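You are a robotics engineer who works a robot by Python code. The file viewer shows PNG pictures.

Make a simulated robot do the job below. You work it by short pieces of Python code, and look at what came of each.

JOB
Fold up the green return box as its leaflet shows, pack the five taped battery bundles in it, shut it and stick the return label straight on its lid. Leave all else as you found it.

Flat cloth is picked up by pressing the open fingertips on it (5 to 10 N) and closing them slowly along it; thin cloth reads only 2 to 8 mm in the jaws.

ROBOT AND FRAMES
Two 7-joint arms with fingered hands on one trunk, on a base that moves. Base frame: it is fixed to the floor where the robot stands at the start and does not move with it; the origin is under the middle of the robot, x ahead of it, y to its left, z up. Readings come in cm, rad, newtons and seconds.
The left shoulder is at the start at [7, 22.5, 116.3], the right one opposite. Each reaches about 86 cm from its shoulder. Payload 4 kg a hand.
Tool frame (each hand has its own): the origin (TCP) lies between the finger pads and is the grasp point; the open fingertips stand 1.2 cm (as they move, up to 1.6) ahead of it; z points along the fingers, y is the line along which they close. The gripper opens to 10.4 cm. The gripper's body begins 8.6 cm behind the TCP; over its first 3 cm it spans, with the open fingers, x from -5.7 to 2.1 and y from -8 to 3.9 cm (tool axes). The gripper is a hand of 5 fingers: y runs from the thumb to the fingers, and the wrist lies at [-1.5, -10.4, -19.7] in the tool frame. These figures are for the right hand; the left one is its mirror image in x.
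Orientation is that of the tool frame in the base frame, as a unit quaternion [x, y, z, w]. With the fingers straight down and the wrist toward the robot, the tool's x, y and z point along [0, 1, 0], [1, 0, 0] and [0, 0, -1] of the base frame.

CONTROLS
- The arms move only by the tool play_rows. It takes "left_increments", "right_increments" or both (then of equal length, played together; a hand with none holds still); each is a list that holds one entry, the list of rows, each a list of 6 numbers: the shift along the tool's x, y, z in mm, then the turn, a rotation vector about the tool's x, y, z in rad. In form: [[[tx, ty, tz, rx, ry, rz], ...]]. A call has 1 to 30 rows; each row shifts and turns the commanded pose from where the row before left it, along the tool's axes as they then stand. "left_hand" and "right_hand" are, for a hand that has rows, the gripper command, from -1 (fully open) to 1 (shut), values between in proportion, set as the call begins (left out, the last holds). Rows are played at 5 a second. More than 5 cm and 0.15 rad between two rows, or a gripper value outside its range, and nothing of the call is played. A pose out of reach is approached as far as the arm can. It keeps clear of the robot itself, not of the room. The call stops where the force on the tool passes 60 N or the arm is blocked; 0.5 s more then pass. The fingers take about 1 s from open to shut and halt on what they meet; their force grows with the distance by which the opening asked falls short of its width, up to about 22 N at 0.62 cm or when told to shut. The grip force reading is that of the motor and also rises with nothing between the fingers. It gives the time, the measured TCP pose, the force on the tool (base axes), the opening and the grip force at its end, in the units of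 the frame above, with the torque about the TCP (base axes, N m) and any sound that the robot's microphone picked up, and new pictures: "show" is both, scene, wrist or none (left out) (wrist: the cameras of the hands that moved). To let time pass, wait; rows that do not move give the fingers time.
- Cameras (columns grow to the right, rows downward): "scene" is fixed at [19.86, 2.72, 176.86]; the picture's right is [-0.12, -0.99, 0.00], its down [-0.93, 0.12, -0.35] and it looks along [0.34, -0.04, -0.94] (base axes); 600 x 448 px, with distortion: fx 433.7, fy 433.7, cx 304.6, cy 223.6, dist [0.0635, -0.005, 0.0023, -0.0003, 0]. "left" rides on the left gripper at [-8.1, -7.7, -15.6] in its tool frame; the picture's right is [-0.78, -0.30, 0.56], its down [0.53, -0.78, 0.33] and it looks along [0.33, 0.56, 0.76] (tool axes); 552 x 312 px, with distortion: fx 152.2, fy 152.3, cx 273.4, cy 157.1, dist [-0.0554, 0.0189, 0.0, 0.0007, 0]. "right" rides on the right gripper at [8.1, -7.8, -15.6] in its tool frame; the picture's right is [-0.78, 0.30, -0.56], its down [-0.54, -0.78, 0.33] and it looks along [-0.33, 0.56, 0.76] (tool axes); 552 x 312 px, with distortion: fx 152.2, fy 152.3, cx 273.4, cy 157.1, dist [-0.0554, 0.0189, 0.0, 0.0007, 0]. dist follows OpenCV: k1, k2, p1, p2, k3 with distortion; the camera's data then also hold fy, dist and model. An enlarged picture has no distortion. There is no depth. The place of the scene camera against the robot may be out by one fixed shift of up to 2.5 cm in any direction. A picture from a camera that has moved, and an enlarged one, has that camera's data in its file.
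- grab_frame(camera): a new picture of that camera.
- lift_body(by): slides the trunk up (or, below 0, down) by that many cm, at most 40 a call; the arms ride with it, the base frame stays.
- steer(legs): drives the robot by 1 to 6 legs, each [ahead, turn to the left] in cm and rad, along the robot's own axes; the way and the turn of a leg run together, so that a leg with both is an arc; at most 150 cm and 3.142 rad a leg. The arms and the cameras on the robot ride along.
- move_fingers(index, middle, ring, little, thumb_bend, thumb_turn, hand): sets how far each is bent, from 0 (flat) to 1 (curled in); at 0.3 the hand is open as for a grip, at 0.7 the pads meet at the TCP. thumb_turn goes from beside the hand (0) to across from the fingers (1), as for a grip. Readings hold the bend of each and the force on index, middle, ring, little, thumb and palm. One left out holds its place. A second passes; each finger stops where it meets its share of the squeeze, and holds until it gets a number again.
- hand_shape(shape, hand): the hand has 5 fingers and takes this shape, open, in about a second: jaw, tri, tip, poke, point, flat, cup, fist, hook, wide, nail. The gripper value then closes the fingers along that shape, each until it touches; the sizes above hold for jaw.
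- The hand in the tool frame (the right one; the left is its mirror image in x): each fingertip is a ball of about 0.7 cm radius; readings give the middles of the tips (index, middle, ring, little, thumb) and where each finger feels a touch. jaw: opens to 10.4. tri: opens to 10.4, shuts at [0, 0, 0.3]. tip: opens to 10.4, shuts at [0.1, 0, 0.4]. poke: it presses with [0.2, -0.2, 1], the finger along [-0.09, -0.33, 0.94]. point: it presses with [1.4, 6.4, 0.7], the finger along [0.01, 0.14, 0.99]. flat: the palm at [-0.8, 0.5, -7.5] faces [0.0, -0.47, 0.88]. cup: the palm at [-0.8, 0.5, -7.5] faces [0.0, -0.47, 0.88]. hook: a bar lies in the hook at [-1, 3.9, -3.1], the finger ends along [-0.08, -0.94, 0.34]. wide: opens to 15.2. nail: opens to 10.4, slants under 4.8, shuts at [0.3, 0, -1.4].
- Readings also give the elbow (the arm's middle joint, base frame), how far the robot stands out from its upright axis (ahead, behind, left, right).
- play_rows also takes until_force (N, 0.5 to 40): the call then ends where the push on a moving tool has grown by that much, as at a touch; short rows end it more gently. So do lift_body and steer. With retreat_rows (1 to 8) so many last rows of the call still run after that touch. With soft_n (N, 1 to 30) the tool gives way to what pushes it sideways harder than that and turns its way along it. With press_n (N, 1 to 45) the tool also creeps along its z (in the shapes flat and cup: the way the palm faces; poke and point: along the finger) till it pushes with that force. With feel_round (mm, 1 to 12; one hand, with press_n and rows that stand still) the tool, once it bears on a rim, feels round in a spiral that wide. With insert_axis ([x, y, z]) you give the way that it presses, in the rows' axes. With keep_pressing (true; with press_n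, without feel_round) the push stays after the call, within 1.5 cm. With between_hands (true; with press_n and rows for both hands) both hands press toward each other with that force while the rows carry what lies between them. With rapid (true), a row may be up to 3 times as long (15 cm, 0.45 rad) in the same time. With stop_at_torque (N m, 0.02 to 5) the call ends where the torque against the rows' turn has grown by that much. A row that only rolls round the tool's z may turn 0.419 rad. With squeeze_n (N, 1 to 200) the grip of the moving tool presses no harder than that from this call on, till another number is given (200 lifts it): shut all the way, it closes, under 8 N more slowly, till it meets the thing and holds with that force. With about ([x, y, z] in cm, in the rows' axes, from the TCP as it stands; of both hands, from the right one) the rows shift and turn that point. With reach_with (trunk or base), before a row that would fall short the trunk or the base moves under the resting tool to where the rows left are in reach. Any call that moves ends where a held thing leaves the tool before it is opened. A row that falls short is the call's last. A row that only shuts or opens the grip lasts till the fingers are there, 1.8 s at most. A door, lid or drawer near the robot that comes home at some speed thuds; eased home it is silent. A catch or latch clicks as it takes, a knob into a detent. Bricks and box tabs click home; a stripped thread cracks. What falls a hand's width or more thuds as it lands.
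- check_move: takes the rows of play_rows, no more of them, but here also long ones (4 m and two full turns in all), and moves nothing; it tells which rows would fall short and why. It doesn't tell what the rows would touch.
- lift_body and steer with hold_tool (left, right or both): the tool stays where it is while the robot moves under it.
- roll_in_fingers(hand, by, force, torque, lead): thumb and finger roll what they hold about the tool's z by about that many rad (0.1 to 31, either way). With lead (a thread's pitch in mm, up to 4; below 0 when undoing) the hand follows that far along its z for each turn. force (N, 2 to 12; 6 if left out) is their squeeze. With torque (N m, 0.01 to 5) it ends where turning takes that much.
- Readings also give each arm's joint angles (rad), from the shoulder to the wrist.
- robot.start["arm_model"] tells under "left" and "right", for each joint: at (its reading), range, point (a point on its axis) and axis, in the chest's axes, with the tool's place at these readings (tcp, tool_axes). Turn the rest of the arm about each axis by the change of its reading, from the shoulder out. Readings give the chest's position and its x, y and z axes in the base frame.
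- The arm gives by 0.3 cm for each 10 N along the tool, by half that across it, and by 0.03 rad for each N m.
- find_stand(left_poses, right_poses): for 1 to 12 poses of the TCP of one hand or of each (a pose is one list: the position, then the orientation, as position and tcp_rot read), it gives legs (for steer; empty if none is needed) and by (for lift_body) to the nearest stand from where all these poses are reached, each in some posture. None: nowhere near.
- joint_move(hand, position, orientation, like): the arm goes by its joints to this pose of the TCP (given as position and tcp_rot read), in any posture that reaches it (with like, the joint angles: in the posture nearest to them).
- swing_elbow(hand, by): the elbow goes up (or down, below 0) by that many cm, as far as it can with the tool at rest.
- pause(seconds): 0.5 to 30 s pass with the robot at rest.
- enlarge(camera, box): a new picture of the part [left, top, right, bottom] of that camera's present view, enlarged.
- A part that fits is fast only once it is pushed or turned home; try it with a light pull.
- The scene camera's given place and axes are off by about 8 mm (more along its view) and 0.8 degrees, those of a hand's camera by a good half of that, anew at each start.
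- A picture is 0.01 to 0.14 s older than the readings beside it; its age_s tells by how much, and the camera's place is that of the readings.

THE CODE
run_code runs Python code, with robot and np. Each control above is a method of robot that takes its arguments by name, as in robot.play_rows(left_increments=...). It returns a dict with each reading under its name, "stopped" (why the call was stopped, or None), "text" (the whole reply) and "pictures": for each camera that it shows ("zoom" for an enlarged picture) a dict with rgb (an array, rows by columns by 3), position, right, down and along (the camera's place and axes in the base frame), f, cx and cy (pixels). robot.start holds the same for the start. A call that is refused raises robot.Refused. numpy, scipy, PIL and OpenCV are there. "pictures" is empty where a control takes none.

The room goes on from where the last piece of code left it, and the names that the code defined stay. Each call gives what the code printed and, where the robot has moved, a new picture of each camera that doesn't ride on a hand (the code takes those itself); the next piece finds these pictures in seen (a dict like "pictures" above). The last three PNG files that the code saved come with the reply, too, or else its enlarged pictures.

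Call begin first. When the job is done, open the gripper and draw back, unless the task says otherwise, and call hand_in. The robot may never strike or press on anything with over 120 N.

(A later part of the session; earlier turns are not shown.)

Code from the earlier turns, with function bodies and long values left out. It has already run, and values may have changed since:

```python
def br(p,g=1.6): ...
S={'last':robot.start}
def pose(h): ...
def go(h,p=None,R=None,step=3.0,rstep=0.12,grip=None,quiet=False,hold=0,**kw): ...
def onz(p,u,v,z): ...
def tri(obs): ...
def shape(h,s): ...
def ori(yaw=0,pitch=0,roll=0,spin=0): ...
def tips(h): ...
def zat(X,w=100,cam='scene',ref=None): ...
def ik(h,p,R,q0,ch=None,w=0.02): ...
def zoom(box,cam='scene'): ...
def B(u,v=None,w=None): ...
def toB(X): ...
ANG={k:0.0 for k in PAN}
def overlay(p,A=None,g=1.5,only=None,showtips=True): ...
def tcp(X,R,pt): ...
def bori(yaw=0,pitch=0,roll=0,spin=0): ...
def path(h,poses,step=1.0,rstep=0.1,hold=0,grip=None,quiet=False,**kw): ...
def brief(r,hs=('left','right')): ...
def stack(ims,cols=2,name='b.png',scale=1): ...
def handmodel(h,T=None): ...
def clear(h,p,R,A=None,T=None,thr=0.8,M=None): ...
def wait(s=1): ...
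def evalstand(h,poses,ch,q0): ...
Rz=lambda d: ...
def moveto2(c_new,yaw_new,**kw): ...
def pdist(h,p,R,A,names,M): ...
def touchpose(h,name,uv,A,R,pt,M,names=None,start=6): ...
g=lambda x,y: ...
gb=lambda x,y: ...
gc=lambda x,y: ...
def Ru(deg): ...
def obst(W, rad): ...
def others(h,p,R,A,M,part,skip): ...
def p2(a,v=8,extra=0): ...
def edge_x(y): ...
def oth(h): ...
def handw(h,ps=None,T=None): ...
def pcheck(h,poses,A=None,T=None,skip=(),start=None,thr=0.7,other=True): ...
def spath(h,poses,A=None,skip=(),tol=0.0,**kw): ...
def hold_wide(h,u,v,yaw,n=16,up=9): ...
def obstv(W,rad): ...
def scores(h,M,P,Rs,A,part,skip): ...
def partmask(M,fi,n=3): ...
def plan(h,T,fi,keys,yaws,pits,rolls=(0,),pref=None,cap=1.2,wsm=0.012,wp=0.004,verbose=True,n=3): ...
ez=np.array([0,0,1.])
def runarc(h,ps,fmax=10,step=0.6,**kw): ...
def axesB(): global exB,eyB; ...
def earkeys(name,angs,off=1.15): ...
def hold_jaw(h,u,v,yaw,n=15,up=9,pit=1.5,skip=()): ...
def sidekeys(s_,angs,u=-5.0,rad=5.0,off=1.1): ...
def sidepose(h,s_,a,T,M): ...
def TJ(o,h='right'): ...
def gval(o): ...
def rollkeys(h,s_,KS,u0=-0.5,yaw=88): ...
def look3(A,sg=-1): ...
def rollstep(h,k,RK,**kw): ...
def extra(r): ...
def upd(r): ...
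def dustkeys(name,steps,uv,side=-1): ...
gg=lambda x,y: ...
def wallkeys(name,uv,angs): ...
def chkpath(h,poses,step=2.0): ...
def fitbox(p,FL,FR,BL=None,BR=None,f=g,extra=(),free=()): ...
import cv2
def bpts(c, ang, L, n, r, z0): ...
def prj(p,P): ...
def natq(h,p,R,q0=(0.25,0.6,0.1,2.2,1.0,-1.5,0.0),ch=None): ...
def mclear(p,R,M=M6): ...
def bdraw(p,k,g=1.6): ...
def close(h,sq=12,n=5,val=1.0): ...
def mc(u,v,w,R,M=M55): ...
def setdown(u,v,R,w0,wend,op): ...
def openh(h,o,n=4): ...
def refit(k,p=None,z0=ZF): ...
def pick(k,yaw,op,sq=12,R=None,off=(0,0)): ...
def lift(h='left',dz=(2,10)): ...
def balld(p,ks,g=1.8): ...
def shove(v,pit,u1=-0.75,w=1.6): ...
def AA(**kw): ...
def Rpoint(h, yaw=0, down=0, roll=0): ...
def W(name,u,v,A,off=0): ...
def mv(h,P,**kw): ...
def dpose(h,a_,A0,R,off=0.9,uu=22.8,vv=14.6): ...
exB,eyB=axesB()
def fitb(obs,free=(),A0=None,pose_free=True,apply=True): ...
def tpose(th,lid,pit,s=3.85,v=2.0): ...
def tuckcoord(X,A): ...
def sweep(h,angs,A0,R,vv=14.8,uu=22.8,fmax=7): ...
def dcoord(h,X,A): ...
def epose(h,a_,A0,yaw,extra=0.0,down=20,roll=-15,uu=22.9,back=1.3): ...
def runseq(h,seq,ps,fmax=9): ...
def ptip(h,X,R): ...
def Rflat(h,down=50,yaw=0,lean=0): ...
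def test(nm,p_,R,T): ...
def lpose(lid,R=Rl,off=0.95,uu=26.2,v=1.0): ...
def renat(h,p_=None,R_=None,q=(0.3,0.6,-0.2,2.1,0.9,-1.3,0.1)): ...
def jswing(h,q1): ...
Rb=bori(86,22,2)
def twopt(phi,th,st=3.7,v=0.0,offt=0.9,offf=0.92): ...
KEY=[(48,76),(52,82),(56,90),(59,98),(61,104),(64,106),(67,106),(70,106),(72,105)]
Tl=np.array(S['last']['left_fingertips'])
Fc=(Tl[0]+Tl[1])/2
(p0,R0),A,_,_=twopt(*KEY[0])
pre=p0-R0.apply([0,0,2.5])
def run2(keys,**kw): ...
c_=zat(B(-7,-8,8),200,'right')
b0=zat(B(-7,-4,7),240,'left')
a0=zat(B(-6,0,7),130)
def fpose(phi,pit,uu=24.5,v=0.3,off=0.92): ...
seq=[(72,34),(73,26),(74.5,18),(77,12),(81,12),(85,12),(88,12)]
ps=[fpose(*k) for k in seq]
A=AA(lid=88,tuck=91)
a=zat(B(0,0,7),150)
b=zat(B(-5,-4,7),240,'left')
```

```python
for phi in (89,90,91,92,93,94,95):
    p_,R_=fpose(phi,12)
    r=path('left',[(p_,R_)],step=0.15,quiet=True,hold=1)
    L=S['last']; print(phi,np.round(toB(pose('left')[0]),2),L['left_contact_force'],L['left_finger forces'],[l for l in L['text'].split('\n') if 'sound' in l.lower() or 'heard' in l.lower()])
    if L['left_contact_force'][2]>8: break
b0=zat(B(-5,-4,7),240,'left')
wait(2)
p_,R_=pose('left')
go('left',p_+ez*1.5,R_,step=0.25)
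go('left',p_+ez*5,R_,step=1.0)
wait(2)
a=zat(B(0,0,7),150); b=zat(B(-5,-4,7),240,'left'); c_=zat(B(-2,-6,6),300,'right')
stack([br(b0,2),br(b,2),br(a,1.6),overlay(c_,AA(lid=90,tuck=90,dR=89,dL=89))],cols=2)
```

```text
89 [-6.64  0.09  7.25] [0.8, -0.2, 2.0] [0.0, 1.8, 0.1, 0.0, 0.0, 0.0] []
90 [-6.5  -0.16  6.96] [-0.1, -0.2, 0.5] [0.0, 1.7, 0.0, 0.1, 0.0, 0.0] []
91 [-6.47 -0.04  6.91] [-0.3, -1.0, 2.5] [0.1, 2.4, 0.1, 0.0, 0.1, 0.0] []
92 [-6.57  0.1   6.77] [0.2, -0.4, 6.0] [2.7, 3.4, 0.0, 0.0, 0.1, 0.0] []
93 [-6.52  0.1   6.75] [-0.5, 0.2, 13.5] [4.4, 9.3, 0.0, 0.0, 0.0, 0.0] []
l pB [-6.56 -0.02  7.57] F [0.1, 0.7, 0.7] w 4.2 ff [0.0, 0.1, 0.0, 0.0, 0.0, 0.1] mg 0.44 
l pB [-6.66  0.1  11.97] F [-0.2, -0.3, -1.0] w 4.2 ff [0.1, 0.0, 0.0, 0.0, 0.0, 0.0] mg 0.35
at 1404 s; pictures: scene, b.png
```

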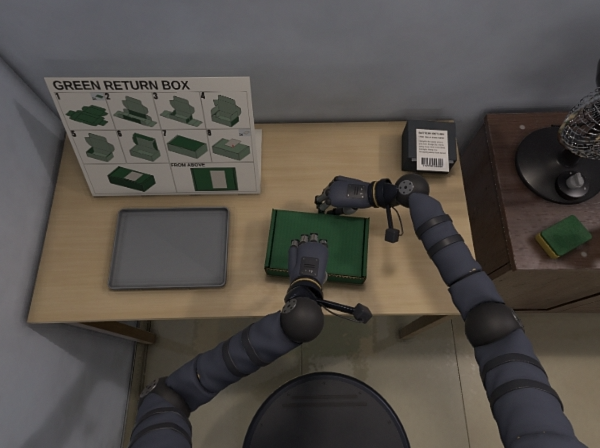

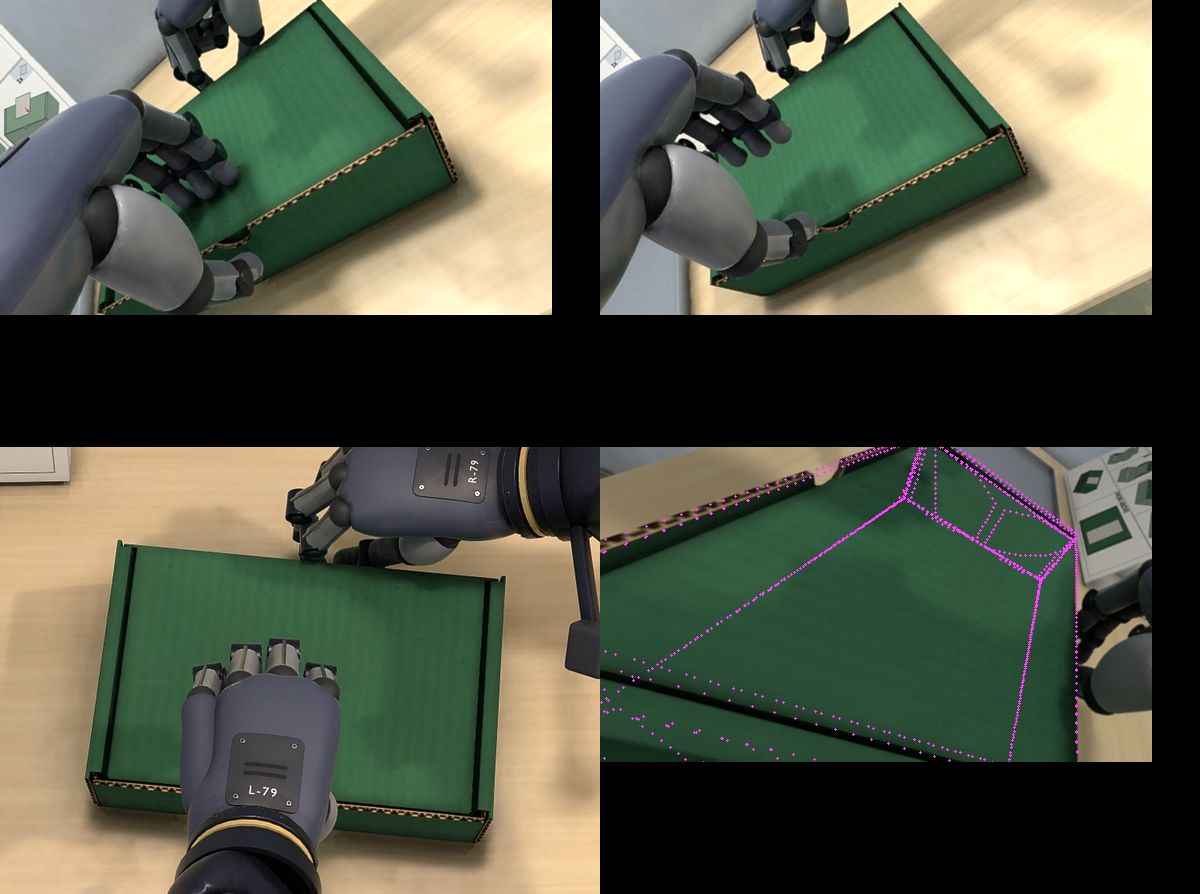

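```python
ANG.update(lid=91,tuck=90,dR=89,dL=89)
go('right',B(10.3,-1.2,4.0),Rb,step=0.6)
mv('left',[(B(-7,10,15),bori(-15,15)),(B(-4,24,16),bori(-30,20))],step=2.5)
mv('right',[(B(10.5,-3,12),Rb),(B(5,-14,17),bori(55,25)),(B(4,-23,17),bori(20,35))],step=2.0)
wait(2)
a=zat(B(0,0,7),150); b=zat(B(0,0,5),200,'left'); c_=zat(B(0,0,5),240,'right')
d_=zoom([395,110,475,180]); 
XD=np.array([74,-33,83.]); e_=zat(XD,110,'right'); f_=zat(XD,60,'left')
stack([br(a),br(b),br(c_),br(d_,1.3),br(e_,1.3),br(f_,1.3)],cols=3)
```

```text
r pB [10.18 -1.44  4.17] F [-0.2, -0.2, -0.6] w 0.21 ff [0.1, 0.0, 0.0, 0.0, 0.0, 0.1] mg 0.56 
l pB [-3.84 24.15 15.96] F [0.3, 0.8, 0.2] w 4.2 ff [0.0, 0.0, 0.0, 0.1, 0.0, 0.0] mg 0.54 
  clearance {'thumb-back': 0.7}
r pB [  3.98 -22.96  16.77] F [0.0, 1.1, 0.6] w 0.21 ff [0.0, 0.0, 0.1, 0.0, 0.1, 0.0] mg 0.34
at 1415 s; pictures: scene, b.png
```

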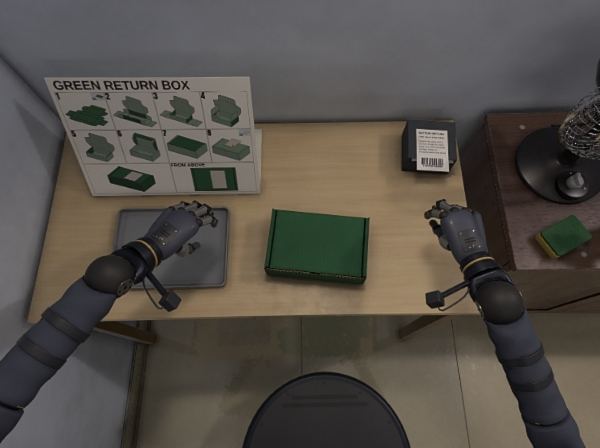

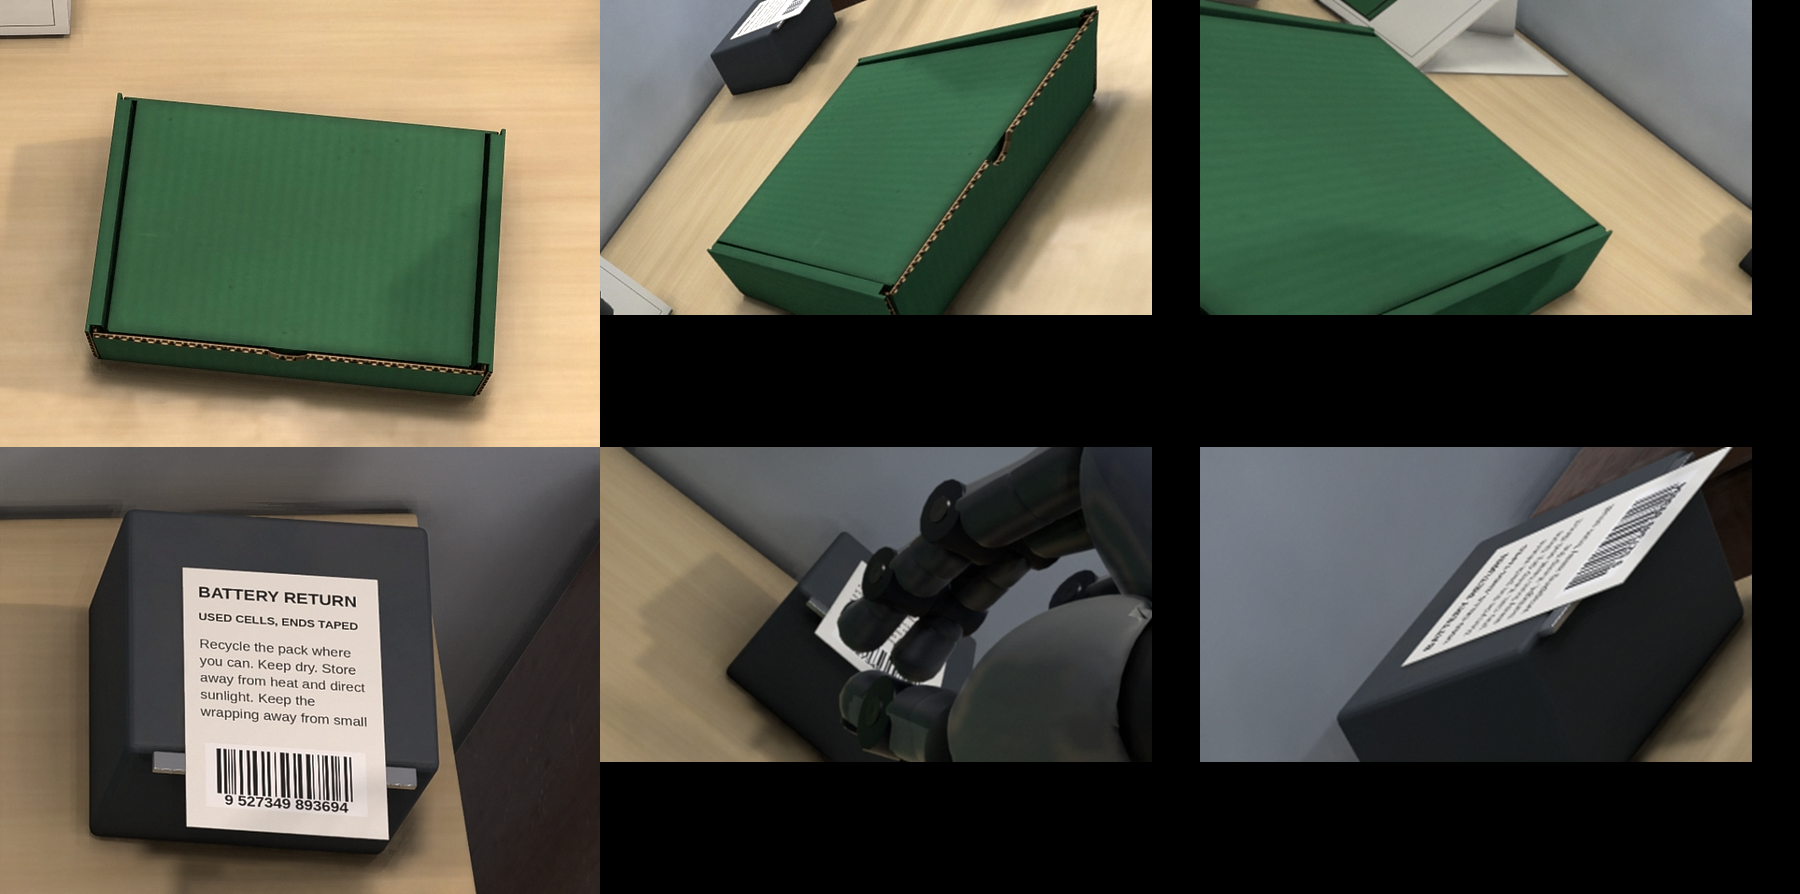

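```python
openh('right',6.0,4)
Xl=tri([(d_,187,379),(f_,414,145)]); print(Xl, tri([(d_,183,121),(f_,202,219)]))
mv('right',[(np.array([58,-39,92.]),ori(0,60))],step=2.0)
XD=np.array([73,-32,84.])
e_=zat(XD,130,'right'); f_=zat(XD,55,'left'); d_=zoom([395,110,475,180])
stack([br(d_,1.3),br(e_,1.3),br(f_,1.3)],cols=3)
print(S['last']['right_joint angles'],S['last']['right_elbow'])
```

```text
open: w 5.9 ff [0.1, 0.0, 0.1, 0.0, 0.0, 0.0] F [-0.3, 0.3, 0.6]
(array([ 66.04, -28.88,  82.83]), [0.01, 0.01]) (array([ 76.88, -30.96,  82.99]), [0.14, 0.14])
r pB [ 15.27 -33.68  15.82] F [-0.3, -0.2, 0.3] w 5.9 ff [0.1, 0.0, 0.0, 0.0, 0.0, 0.0] mg 0.88 
[0.061, 0.503, -0.059, 1.635, 0.281, 0.035, 0.227] [4.66, -39.46, 91.82]
at 1418 s; pictures: scene, b.png
```

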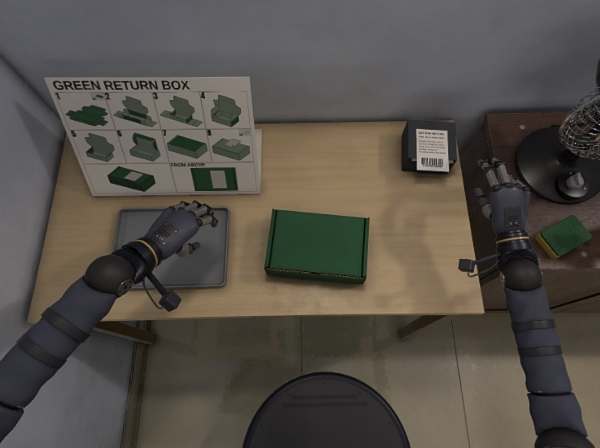

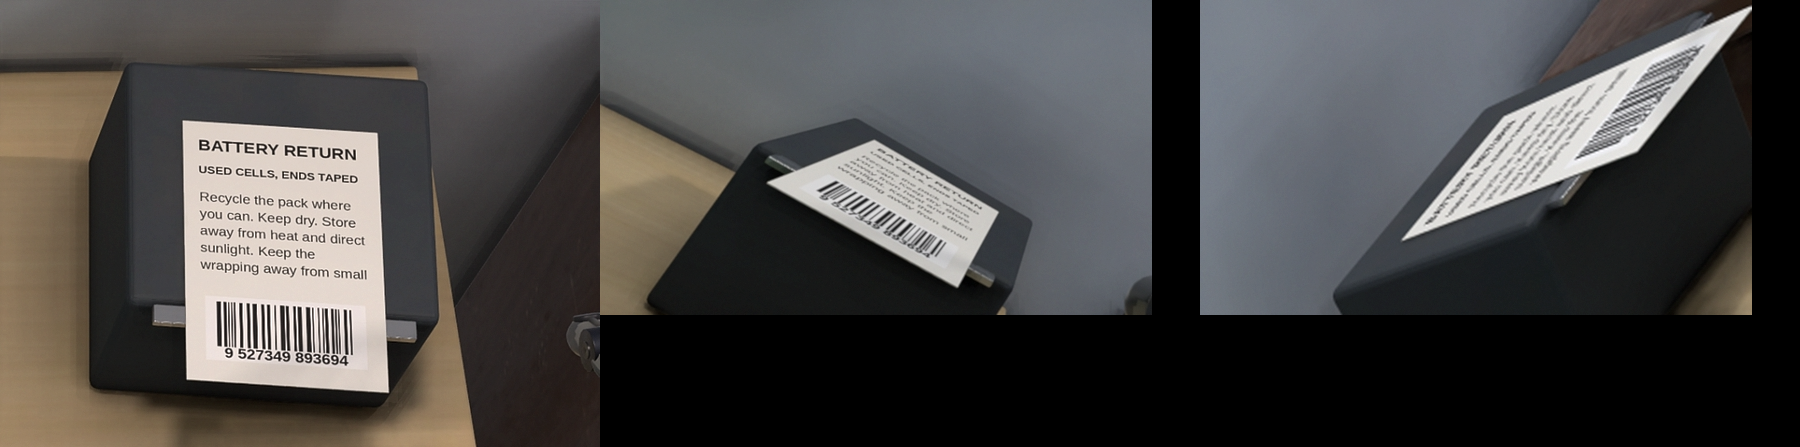

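```python
pts={'TL':[(d_,183,121),(e_,270,140),(f_,202,240)],'TR':[(d_,377,133),(e_,398,210),(f_,304,113)],
'BL':[(d_,187,379),(e_,167,183),(f_,429,163)],'BR':[(d_,388,392),(e_,359,287),(f_,555,4)],
'peelL':[(d_,153,323),(e_,165,159),(f_,352,208)],'peelR':[(d_,416,340),(e_,391,283)],'footL':[(d_,91,387),(e_,47,304)],'topFL':[(d_,131,303),(e_,162,143),(f_,325,226)]}
LB={}
for k,o in pts.items():
    X,res=tri(o); LB[k]=X; print(k,np.round(X,2),res)
for k in ('TL','TR','BL','BR'): print(k,np.round(onz(d_,pts[k][0][1],pts[k][0][2],83.0),2))
print('len',np.linalg.norm(LB['TL']-LB['BL']),np.linalg.norm(LB['TR']-LB['BR']),'wid',np.linalg.norm(LB['TL']-LB['TR']),np.linalg.norm(LB['BL']-LB['BR']))
d=(LB['TL']+LB['TR']-LB['BL']-LB['BR']); print('yaw',np.degrees(np.arctan2(d[1],d[0])))
```

```text
TL [ 76.82 -30.92  83.2 ] [0.12, 0.19, 0.22]
TR [ 75.34 -38.36  83.33] [0.19, 0.29, 0.24]
BL [ 66.04 -28.89  83.  ] [0.1, 0.3, 0.22]
BR [ 64.35 -36.37  83.2 ] [0.22, 0.29, 0.23]
peelL [ 68.62 -28.12  82.9 ] [0.14, 0.22, 0.13]
peelR [ 66.46 -37.9   83.19] [0.18, 0.18]
footL [ 69.54 -27.51  75.76] [0.23, 0.23]
topFL [ 69.49 -27.51  83.02] [0.19, 0.34, 0.18]
TL [ 77.02 -30.91  83.  ]
TR [ 75.59 -38.32  83.  ]
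BL [ 65.95 -28.83  83.  ]
BR [ 64.52 -36.25  83.  ]
len 10.971066703612422 11.162375427124081 wid 7.582200894142067 7.6746425715005175
yaw -10.44659639307227
at 1418 s; pictures: none, as the robot has not moved
```

```python
LYAW=-10.7; eL=Rz(LYAW).apply([1,0,0]); nL=Rz(LYAW).apply([0,1,0])
NE=np.array([65.2,-32.58,83.05])
print(np.round(handmodel('right')[-16:],1).tolist())
shape('right','tri'); openh('right',3.0,5); Tr=np.array(S['last']['right_fingertips']); print(Tr)
Mr=handmodel('right')
for pit in (55,60,64,68):
    R=ori(LYAW,pit); p_=NE+eL*1.2+ez*0.2
    Wp=R.apply(Mr[:,:3])+p_; low=Wp[:,2]-Mr[:,3]-76; i=np.argmin(low)
    wr=p_+R.apply([-1.5,-10.4,-19.7])
    q,e=ik('right',p_,R,np.array(S['last']['right_joint angles']))
    print(pit,'lowest',round(low[i],1),Mr[i],'wrist z-76',round(wr[2]-76,1),np.round(q,2),round(float(e),2))
a=zat(pose('right')[0]+pose('right')[1].apply([-1.5,-10.4,-19.7]),60,'left'); 
stack([br(a),br(zat(pose('right')[0]+pose('right')[1].apply([-1.5,-7,-14]),90))],cols=2)
```

```text
[[-0.1, -4.6, -11.5, 2.0, 5.0], [-0.9, -4.6, -11.5, 2.0, 5.0], [-1.7, -4.6, -11.5, 2.0, 5.0], [-2.5, -4.6, -11.5, 2.0, 5.0], [-3.3, -4.6, -11.5, 2.0, 5.0], [-1.5, -5.6, -13.3, 3.0, 6.0], [-1.5, -6.8, -14.9, 3.2, 6.0], [-1.5, -8.0, -16.5, 3.3, 6.0], [-1.5, -9.2, -18.1, 3.4, 6.0], [-1.5, -10.4, -19.7, 3.6, 6.0], [1.5, -7.8, -15.8, 0.8, 7.0], [2.9, -7.8, -15.8, 0.8, 7.0], [4.3, -7.8, -15.8, 0.8, 7.0], [5.7, -7.8, -15.8, 0.8, 7.0], [7.1, -7.8, -15.8, 0.8, 7.0], [8.4, -8.5, -16.5, 2.2, 7.0]]
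 open: w 3.02 ff [0.0, 0.1, 0.1, 0.0, 0.0, 0.1] F [0.0, -0.5, 0.6]
[[ 0.92  2.17  0.36]
 [-0.91  2.16  0.35]
 [-2.47 -0.73 -5.42]
 [-3.67 -0.89 -6.21]
 [-0.04 -2.22  0.36]]
55 lowest 4.3 [ 0.28 -2.84 -0.51  0.95  4.  ] wrist z-76 10.0 [ 0.3   0.01  0.09  1.21  0.07  0.09 -0.09] 0.0
60 lowest 4.0 [ 0.55 -3.32 -1.47  1.1   4.  ] wrist z-76 8.1 [ 0.31  0.12 -0.1   1.14  0.62  0.28 -0.47] 0.0
64 lowest 2.9 [ -1.5 -10.4 -19.7   3.6   6. ] wrist z-76 6.5 [ 0.32  0.05  0.02  1.07  0.17  0.37 -0.13] 0.0
68 lowest 1.4 [ -1.5 -10.4 -19.7   3.6   6. ] wrist z-76 5.0 [ 0.34  0.06 -0.01  0.99  0.19  0.51 -0.13] 0.0
at 1422 s; pictures: scene, b.png
```

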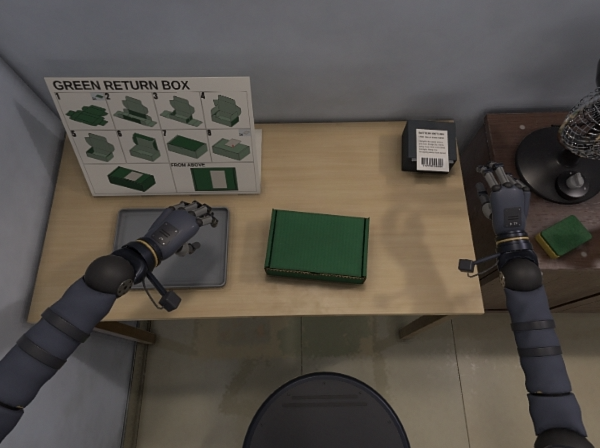

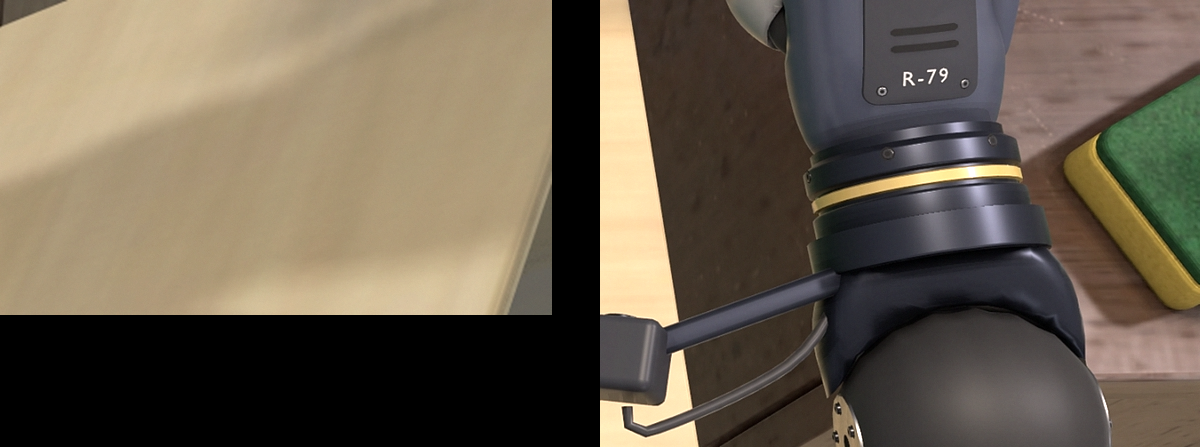

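```python
z_=zoom([186,162,242,196])
im=br(z_,1.6)
stack([cv2.resize(im,(1200,894),interpolation=cv2.INTER_CUBIC)],cols=1)
```

```text
at 1422 s; pictures: b.png
```

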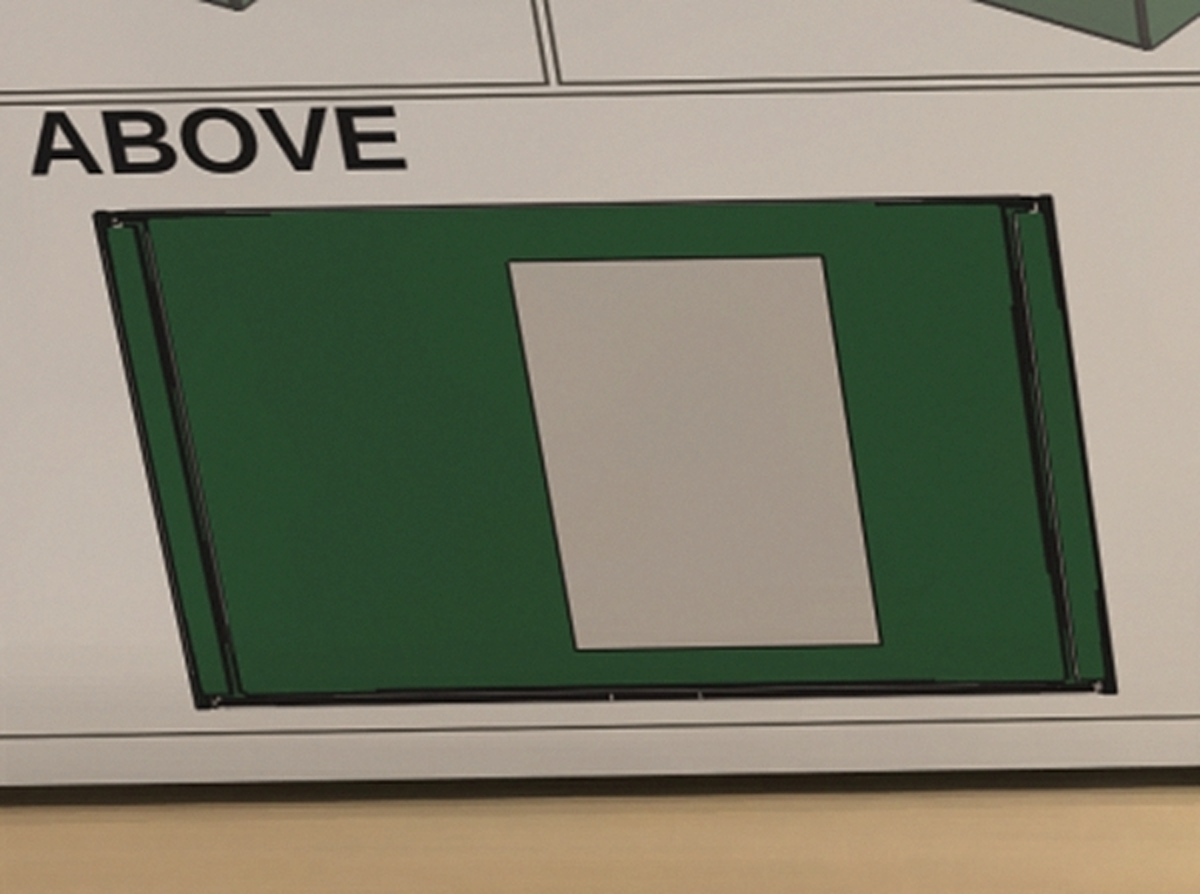

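```python
H=cv2.getPerspectiveTransform(np.float32([(96,213),(1052,197),(1115,692),(198,708)]),np.float32([(7.35,11.3),(7.35,-11.3),(-7.35,-11.3),(-7.35,11.3)]))
lab=cv2.perspectiveTransform(np.float32([[(509,262),(822,256),(882,644),(577,650)]]),H)[0]
print(np.round(lab,2),lab.mean(0))
RG=ori(LYAW,62); pG=NE+eL*1.15+ez*0.22
P=[(pG-eL*8+ez*4,RG),(pG-eL*4,RG)]
print(chkpath('right',P+[(pG,RG)]), pcheck('right',P))
r=path('right',P,step=1.5,until_force=5)
print(S['last']['right_joint angles'],S['last']['right_elbow'])
e_=zat(NE,170,'right'); f_=zat(NE-eL*3,75,'left'); d_=zat(NE-eL*2,90)
def lmark(p,g=1.3):
    im=br(p,g).copy()
    for k in ('TL','TR','BL','BR'):
        u,v=prj(p,LB[k])[0]; cv2.circle(im,(int(u),int(v)),3,(255,0,0),1)
    u,v=prj(p,pose('right')[0])[0]; cv2.circle(im,(int(u),int(v)),3,(0,255,0),1)
    return im
stack([lmark(d_),lmark(e_),lmark(f_)],cols=3)
```

```text
[[ 5.75  1.77]
 [ 5.78 -5.67]
 [-5.75 -5.74]
 [-5.77  1.75]] [ 0.   -1.97]
every row is in reach {}
r pB [ 18.   -25.7    7.18] F [0.4, 0.8, -0.4] w 3.02 ff [0.1, 0.1, 0.0, 0.0, 0.0, 0.1] mg 0.41 
[0.173, 0.01, 0.072, 1.304, 0.037, 0.246, -0.04] [9.86, -24.44, 88.31]
at 1428 s; pictures: scene, b.png
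```

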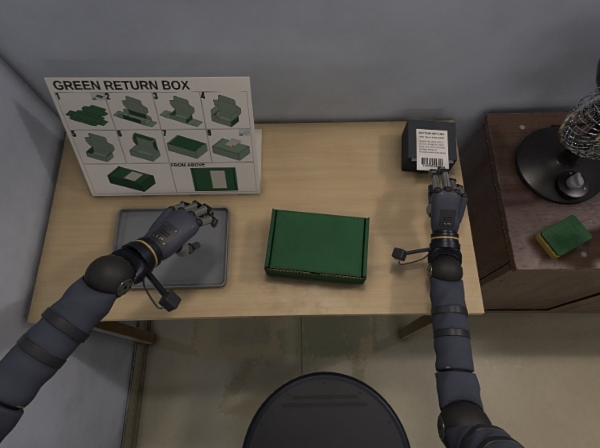

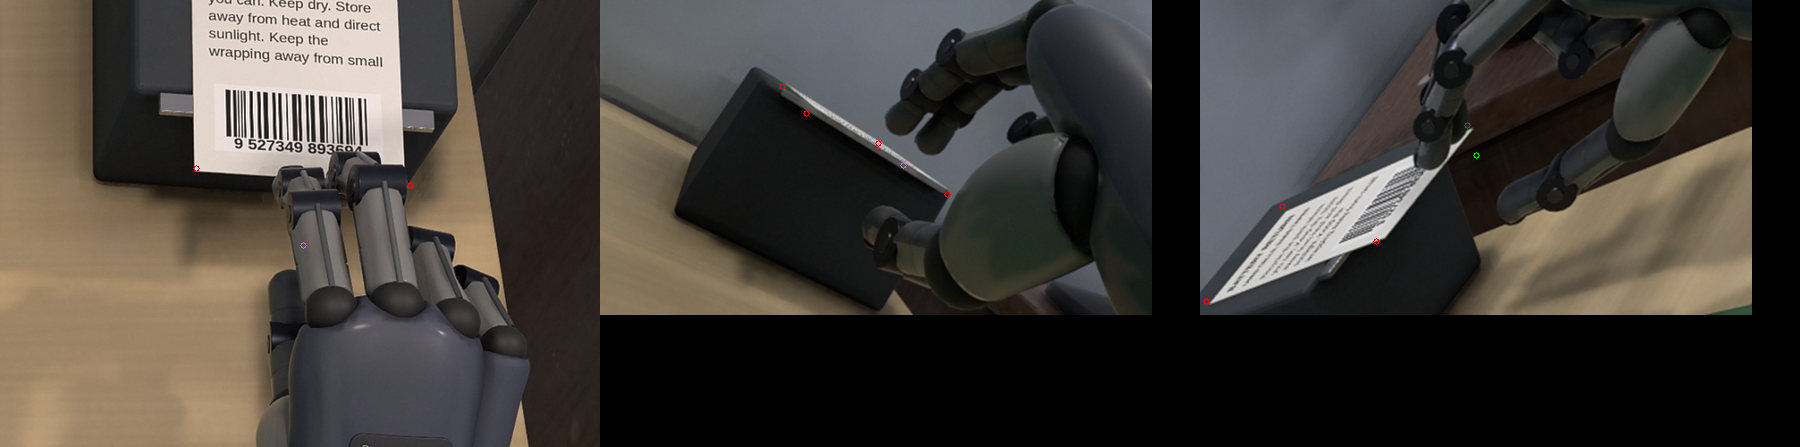

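```python
r=path('right',[(pG,RG)],step=0.6,until_force=3)
e0=zat(NE,170,'right'); f0=zat(NE,50,'left')
openh('right',1.4,4)
e_=zat(NE,170,'right'); f_=zat(NE,50,'left'); d_=zat(NE+eL*2,90)
stack([lmark(e0),lmark(f0),lmark(e_),lmark(f_),lmark(d_)],cols=2)
tp=np.array(tips('right')); print(np.round([[(t-NE)@eL,(t-NE)@nL,t[2]-NE[2]] for t in tp],2))
```

```text
r pB [ 22.12 -25.56   6.95] F [0.9, -0.5, 0.1] w 3.02 ff [0.1, 0.0, 0.0, 0.0, 0.0, 0.0] mg 0.42 
 open: w 1.35 ff [0.0, 0.1, 0.0, 0.0, 0.1, 0.0] F [0.2, 0.5, 0.0]
[[ 2.27  0.96  1.22]
 [ 2.31 -0.78  1.25]
 [-3.9  -2.4   2.01]
 [-4.68 -3.6   2.24]
 [ 0.86  0.09 -1.27]]
at 1432 s; pictures: scene, b.png
```

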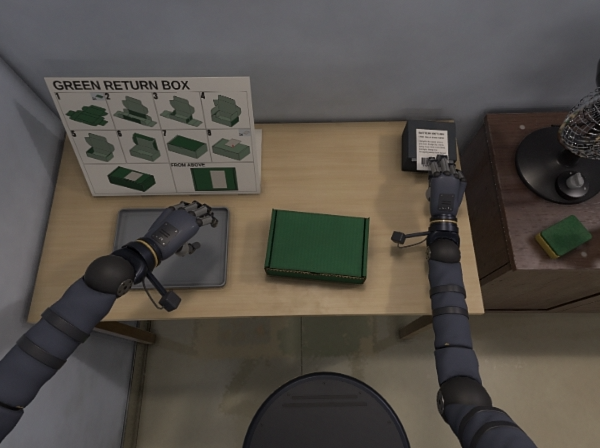

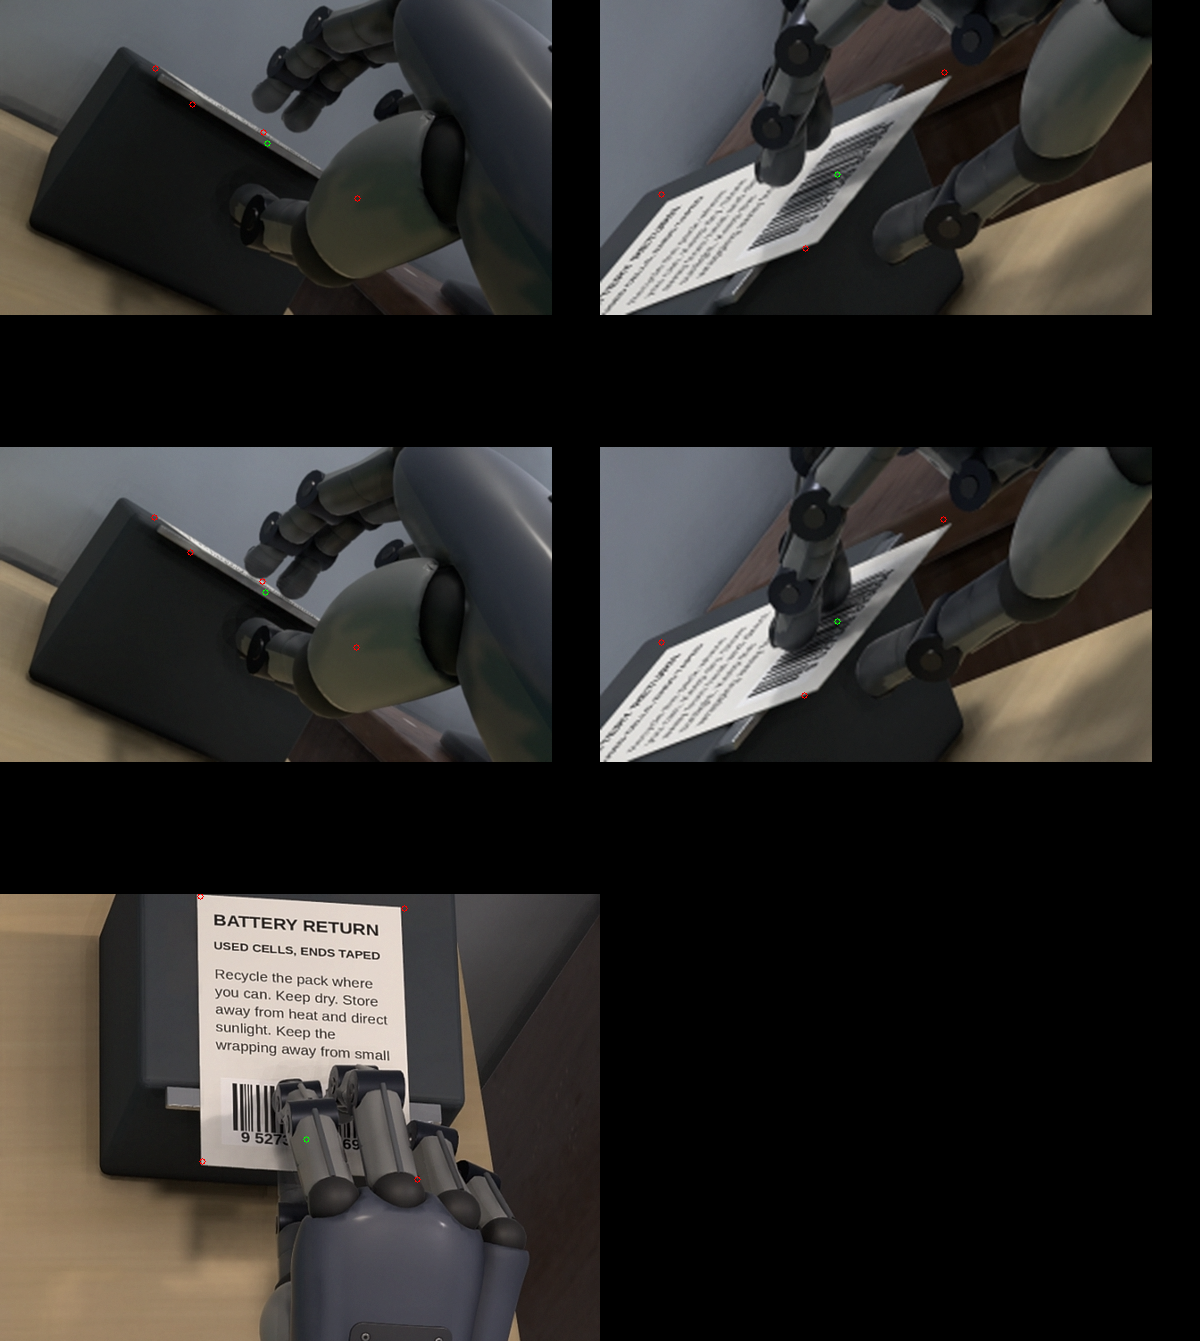

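```python
pG=pG+eL*0.3
r=path('right',[(pG,RG)],step=0.2,until_force=2)
close('right',6,n=7)
wait(1); print(S['last']['right_contact_force'],S['last']['right_moment'])
e_=zat(NE+eL*2,190,'right'); f_=zat(NE+eL*4,60,'left'); d_=zat(NE+eL*4,90)
stack([lmark(e_),lmark(f_),lmark(d_)],cols=3)
tp=np.array(tips('right')); print(np.round([[(t-NE)@eL,(t-NE)@nL,t[2]-NE[2]] for t in tp],2)); brief(S['last'],('right',))
```

```text
r pB [ 22.25 -25.62   7.19] F [-0.7, 0.2, 0.4] w 1.35 ff [0.0, 0.0, 0.0, 0.1, 0.1, 0.0] mg 0.41 
 close: w 0.28 ff [3.8, 2.9, 0.0, 0.1, 4.1, 0.0] F [1.3, -0.1, 2.9] tips [[0.87, 0.89, 0.5], [-0.79, 1.06, 0.45], [-2.5, -0.56, -6.45], [-3.58, -0.71, -6.93], [-0.02, -0.53, 0.27]]
[1.0, 0.6, 3.9] [-0.02, -0.13, 0.02]
[[ 2.06  0.77  1.15]
 [ 2.05 -0.9   1.26]
 [-4.72 -2.47  3.23]
 [-5.25 -3.63  3.28]
 [ 1.29  0.04 -0.07]]
r pB [ 22.17 -25.56   7.4 ] F [1.66, -0.32, 2.78] w 0.27 ff [3.8, 3.8, 0.1, 0.0, 4.6, 0.1] mg 0.41 [[0.83, 0.55, 0.69], [-0.69, 0.75, 0.87], None, None, [0.06, -0.48, -1.07]]
at 1436 s; pictures: scene, b.png
```

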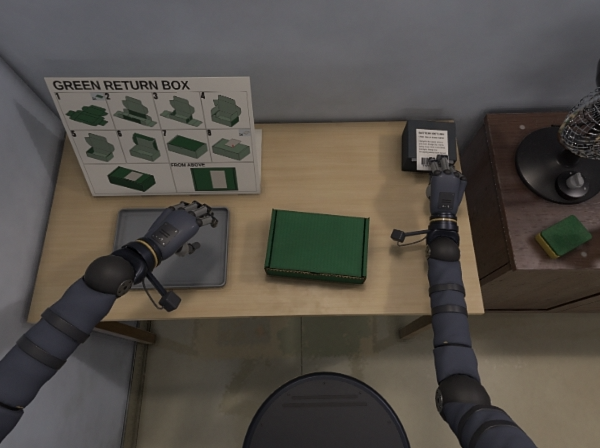

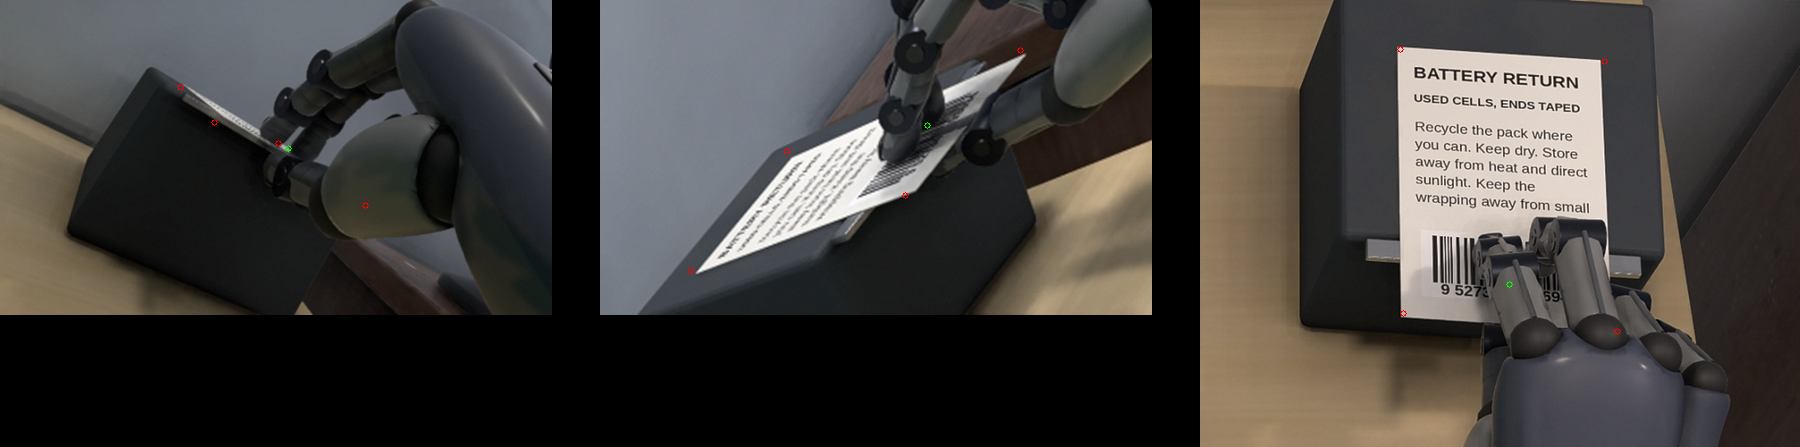

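```python
def rep(h,tag=''):
    L=S['last']; t=[l for l in L['text'].split('\n') if 'touch' in l.lower()]
    print(tag,np.round(pose(h)[0],2),'F',L[h+'_contact_force'],'M',L[h+'_moment'],'ff',L[h+'_finger forces'],'w',L[h+'_grip_width'],[x for x in t if x.startswith(h)],L.get('stopped'))
for dz in (0.2,0.4,0.6):
    r=path('right',[(pG+ez*dz,RG)],step=0.1,quiet=True,hold=2,squeeze_n=9,grip=1.0)
    rep('right',dz)
    if S['last']['right_contact_force'][2]<-4: break
e_=zat(NE+eL*2,190,'right'); f_=zat(NE+eL*4,60,'left'); d_=zat(NE+eL*4,90)
stack([lmark(e_),lmark(f_),lmark(d_)],cols=3)
```

```text
0.2 [ 66.67 -32.85  83.51] F [-1.0, -0.2, 4.6] M [-0.02, -0.17, -0.07] ff [5.4, 5.5, 0.0, 0.1, 7.1, 0.1] w 0.27 ['right_touch: [[0.89, 0.45, 0.59], [-0.59, 0.6, 1.04], -, -, [0.09, -0.5, -1.18]]'] None
0.4 [ 66.63 -32.93  83.61] F [-0.5, 0.6, 2.9] M [-0.03, -0.19, 0.02] ff [4.8, 4.6, 0.1, 0.1, 6.8, 0.0] w 0.26 ['right_touch: [[0.9, 0.36, 0.62], [-0.58, 0.54, 0.91], -, -, [0.11, -0.42, -0.94]]'] None
0.6 [ 66.59 -32.94  83.73] F [0.0, -0.2, 2.0] M [-0.02, -0.15, 0.0] ff [4.4, 4.2, 0.0, 0.1, 7.3, 0.1] w 0.23 ['right_touch: [[0.96, 0.3, 0.61], [-0.57, 0.45, 0.84], -, -, [0.06, -0.49, -1.02]]'] None
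at 1439 s; pictures: scene, b.png
```

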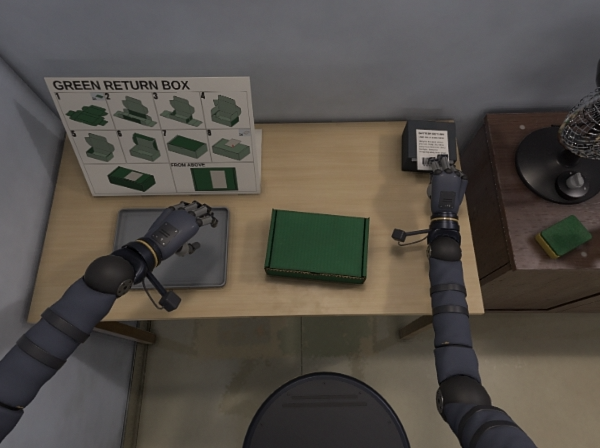

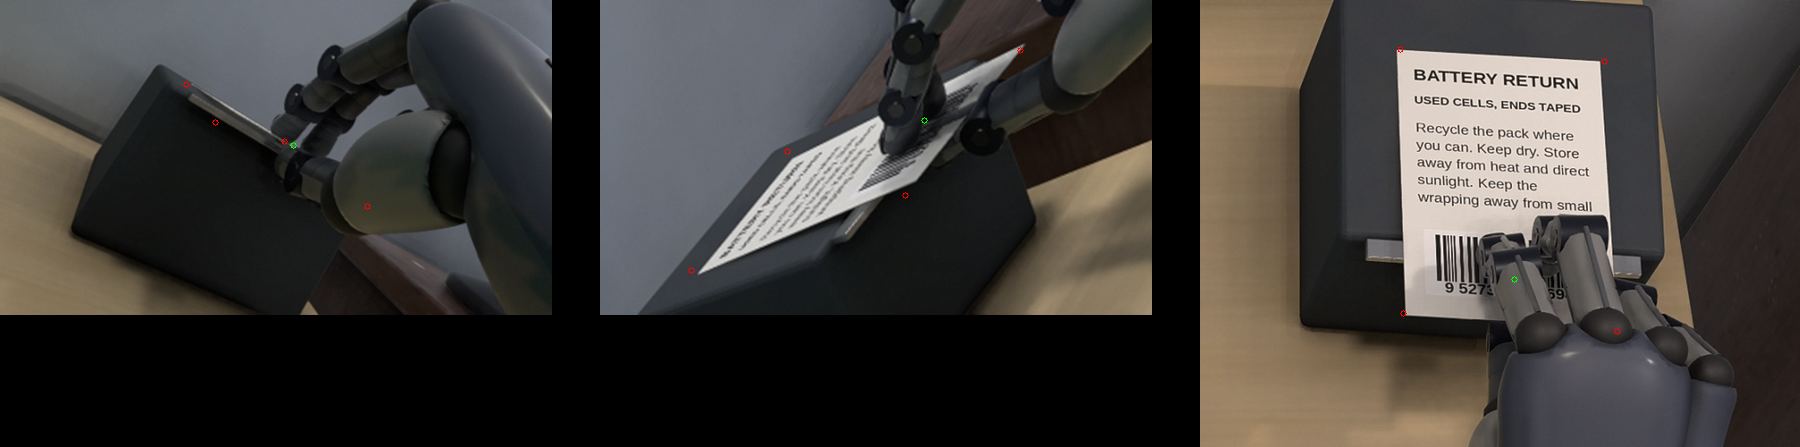

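```python
for dz,pit in ((1.0,63),(1.6,65),(2.2,67),(2.8,69),(3.4,71),(4.0,72)):
    fw=9.7-np.sqrt(9.7**2-dz**2)
    r=path('right',[(pG+ez*dz+eL*fw,ori(LYAW,pit))],step=0.2,quiet=True,hold=1)
    rep('right',dz)
    if S['last']['right_contact_force'][2]<-3 or r['stopped']: break
e_=zat(NE+eL*3+ez*2,190,'right'); f_=zat(NE+eL*4+ez*2,65,'left'); d_=zat(NE+eL*4,90)
stack([lmark(e_),lmark(f_),lmark(d_)],cols=3)
```

```text
1.0 [ 66.75 -32.85  84.28] F [-2.2, 0.1, 0.2] M [-0.02, -0.09, 0.0] ff [3.7, 3.9, 0.0, 0.0, 8.5, 0.0] w 0.24 ['right_touch: [[0.91, 0.25, 0.54], [-0.68, 0.3, 0.78], -, -, [0.02, -0.15, -0.24]]'] None
1.6 [ 66.69 -32.84  84.66] F [-2.7, 0.2, -1.0] M [0.01, 0.06, 0.03] ff [3.1, 2.3, 0.1, 0.1, 7.5, 0.0] w 0.22 ['right_touch: [[0.94, 0.24, 0.48], [-0.8, 0.11, 0.37], -, -, [0.09, -0.29, 0.38]]'] None
2.2 [ 66.89 -32.89  85.49] F [-0.3, 0.8, 0.9] M [-0.01, 0.0, -0.01] ff [3.3, 2.6, 0.0, 0.1, 5.8, 0.0] w 0.22 ['right_touch: [[0.86, 0.07, 0.35], [-0.92, 0.14, 0.3], -, -, [0.01, 0.03, 0.07]]'] None
2.8 [ 67.05 -32.95  86.18] F [-0.3, -0.2, -0.1] M [0.02, -0.03, 0.01] ff [3.1, 2.9, 0.1, 0.1, 5.8, 0.0] w 0.22 ['right_touch: [[0.77, 0.12, 0.37], [-0.93, 0.1, 0.31], -, -, [0.07, 0.15, 0.04]]'] None
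3.4 [ 67.18 -33.02  86.6 ] F [-0.3, -1.0, 0.8] M [0.02, -0.02, 0.02] ff [3.0, 2.9, 0.0, 0.0, 6.0, 0.1] w 0.22 ['right_touch: [[0.84, 0.11, 0.31], [-0.93, 0.12, 0.34], -, -, [-0.04, 0.08, 0.22]]'] None
4.0 [ 67.5  -32.84  87.23] F [0.4, 0.3, 0.2] M [0.03, -0.02, -0.02] ff [3.1, 2.9, 0.1, 0.0, 6.0, 0.0] w 0.26 ['right_touch: [[0.82, 0.11, 0.29], [-0.97, 0.12, 0.15], -, -, [0.08, 0.15, 0.2]]'] None
at 1446 s; pictures: scene, b.png
```

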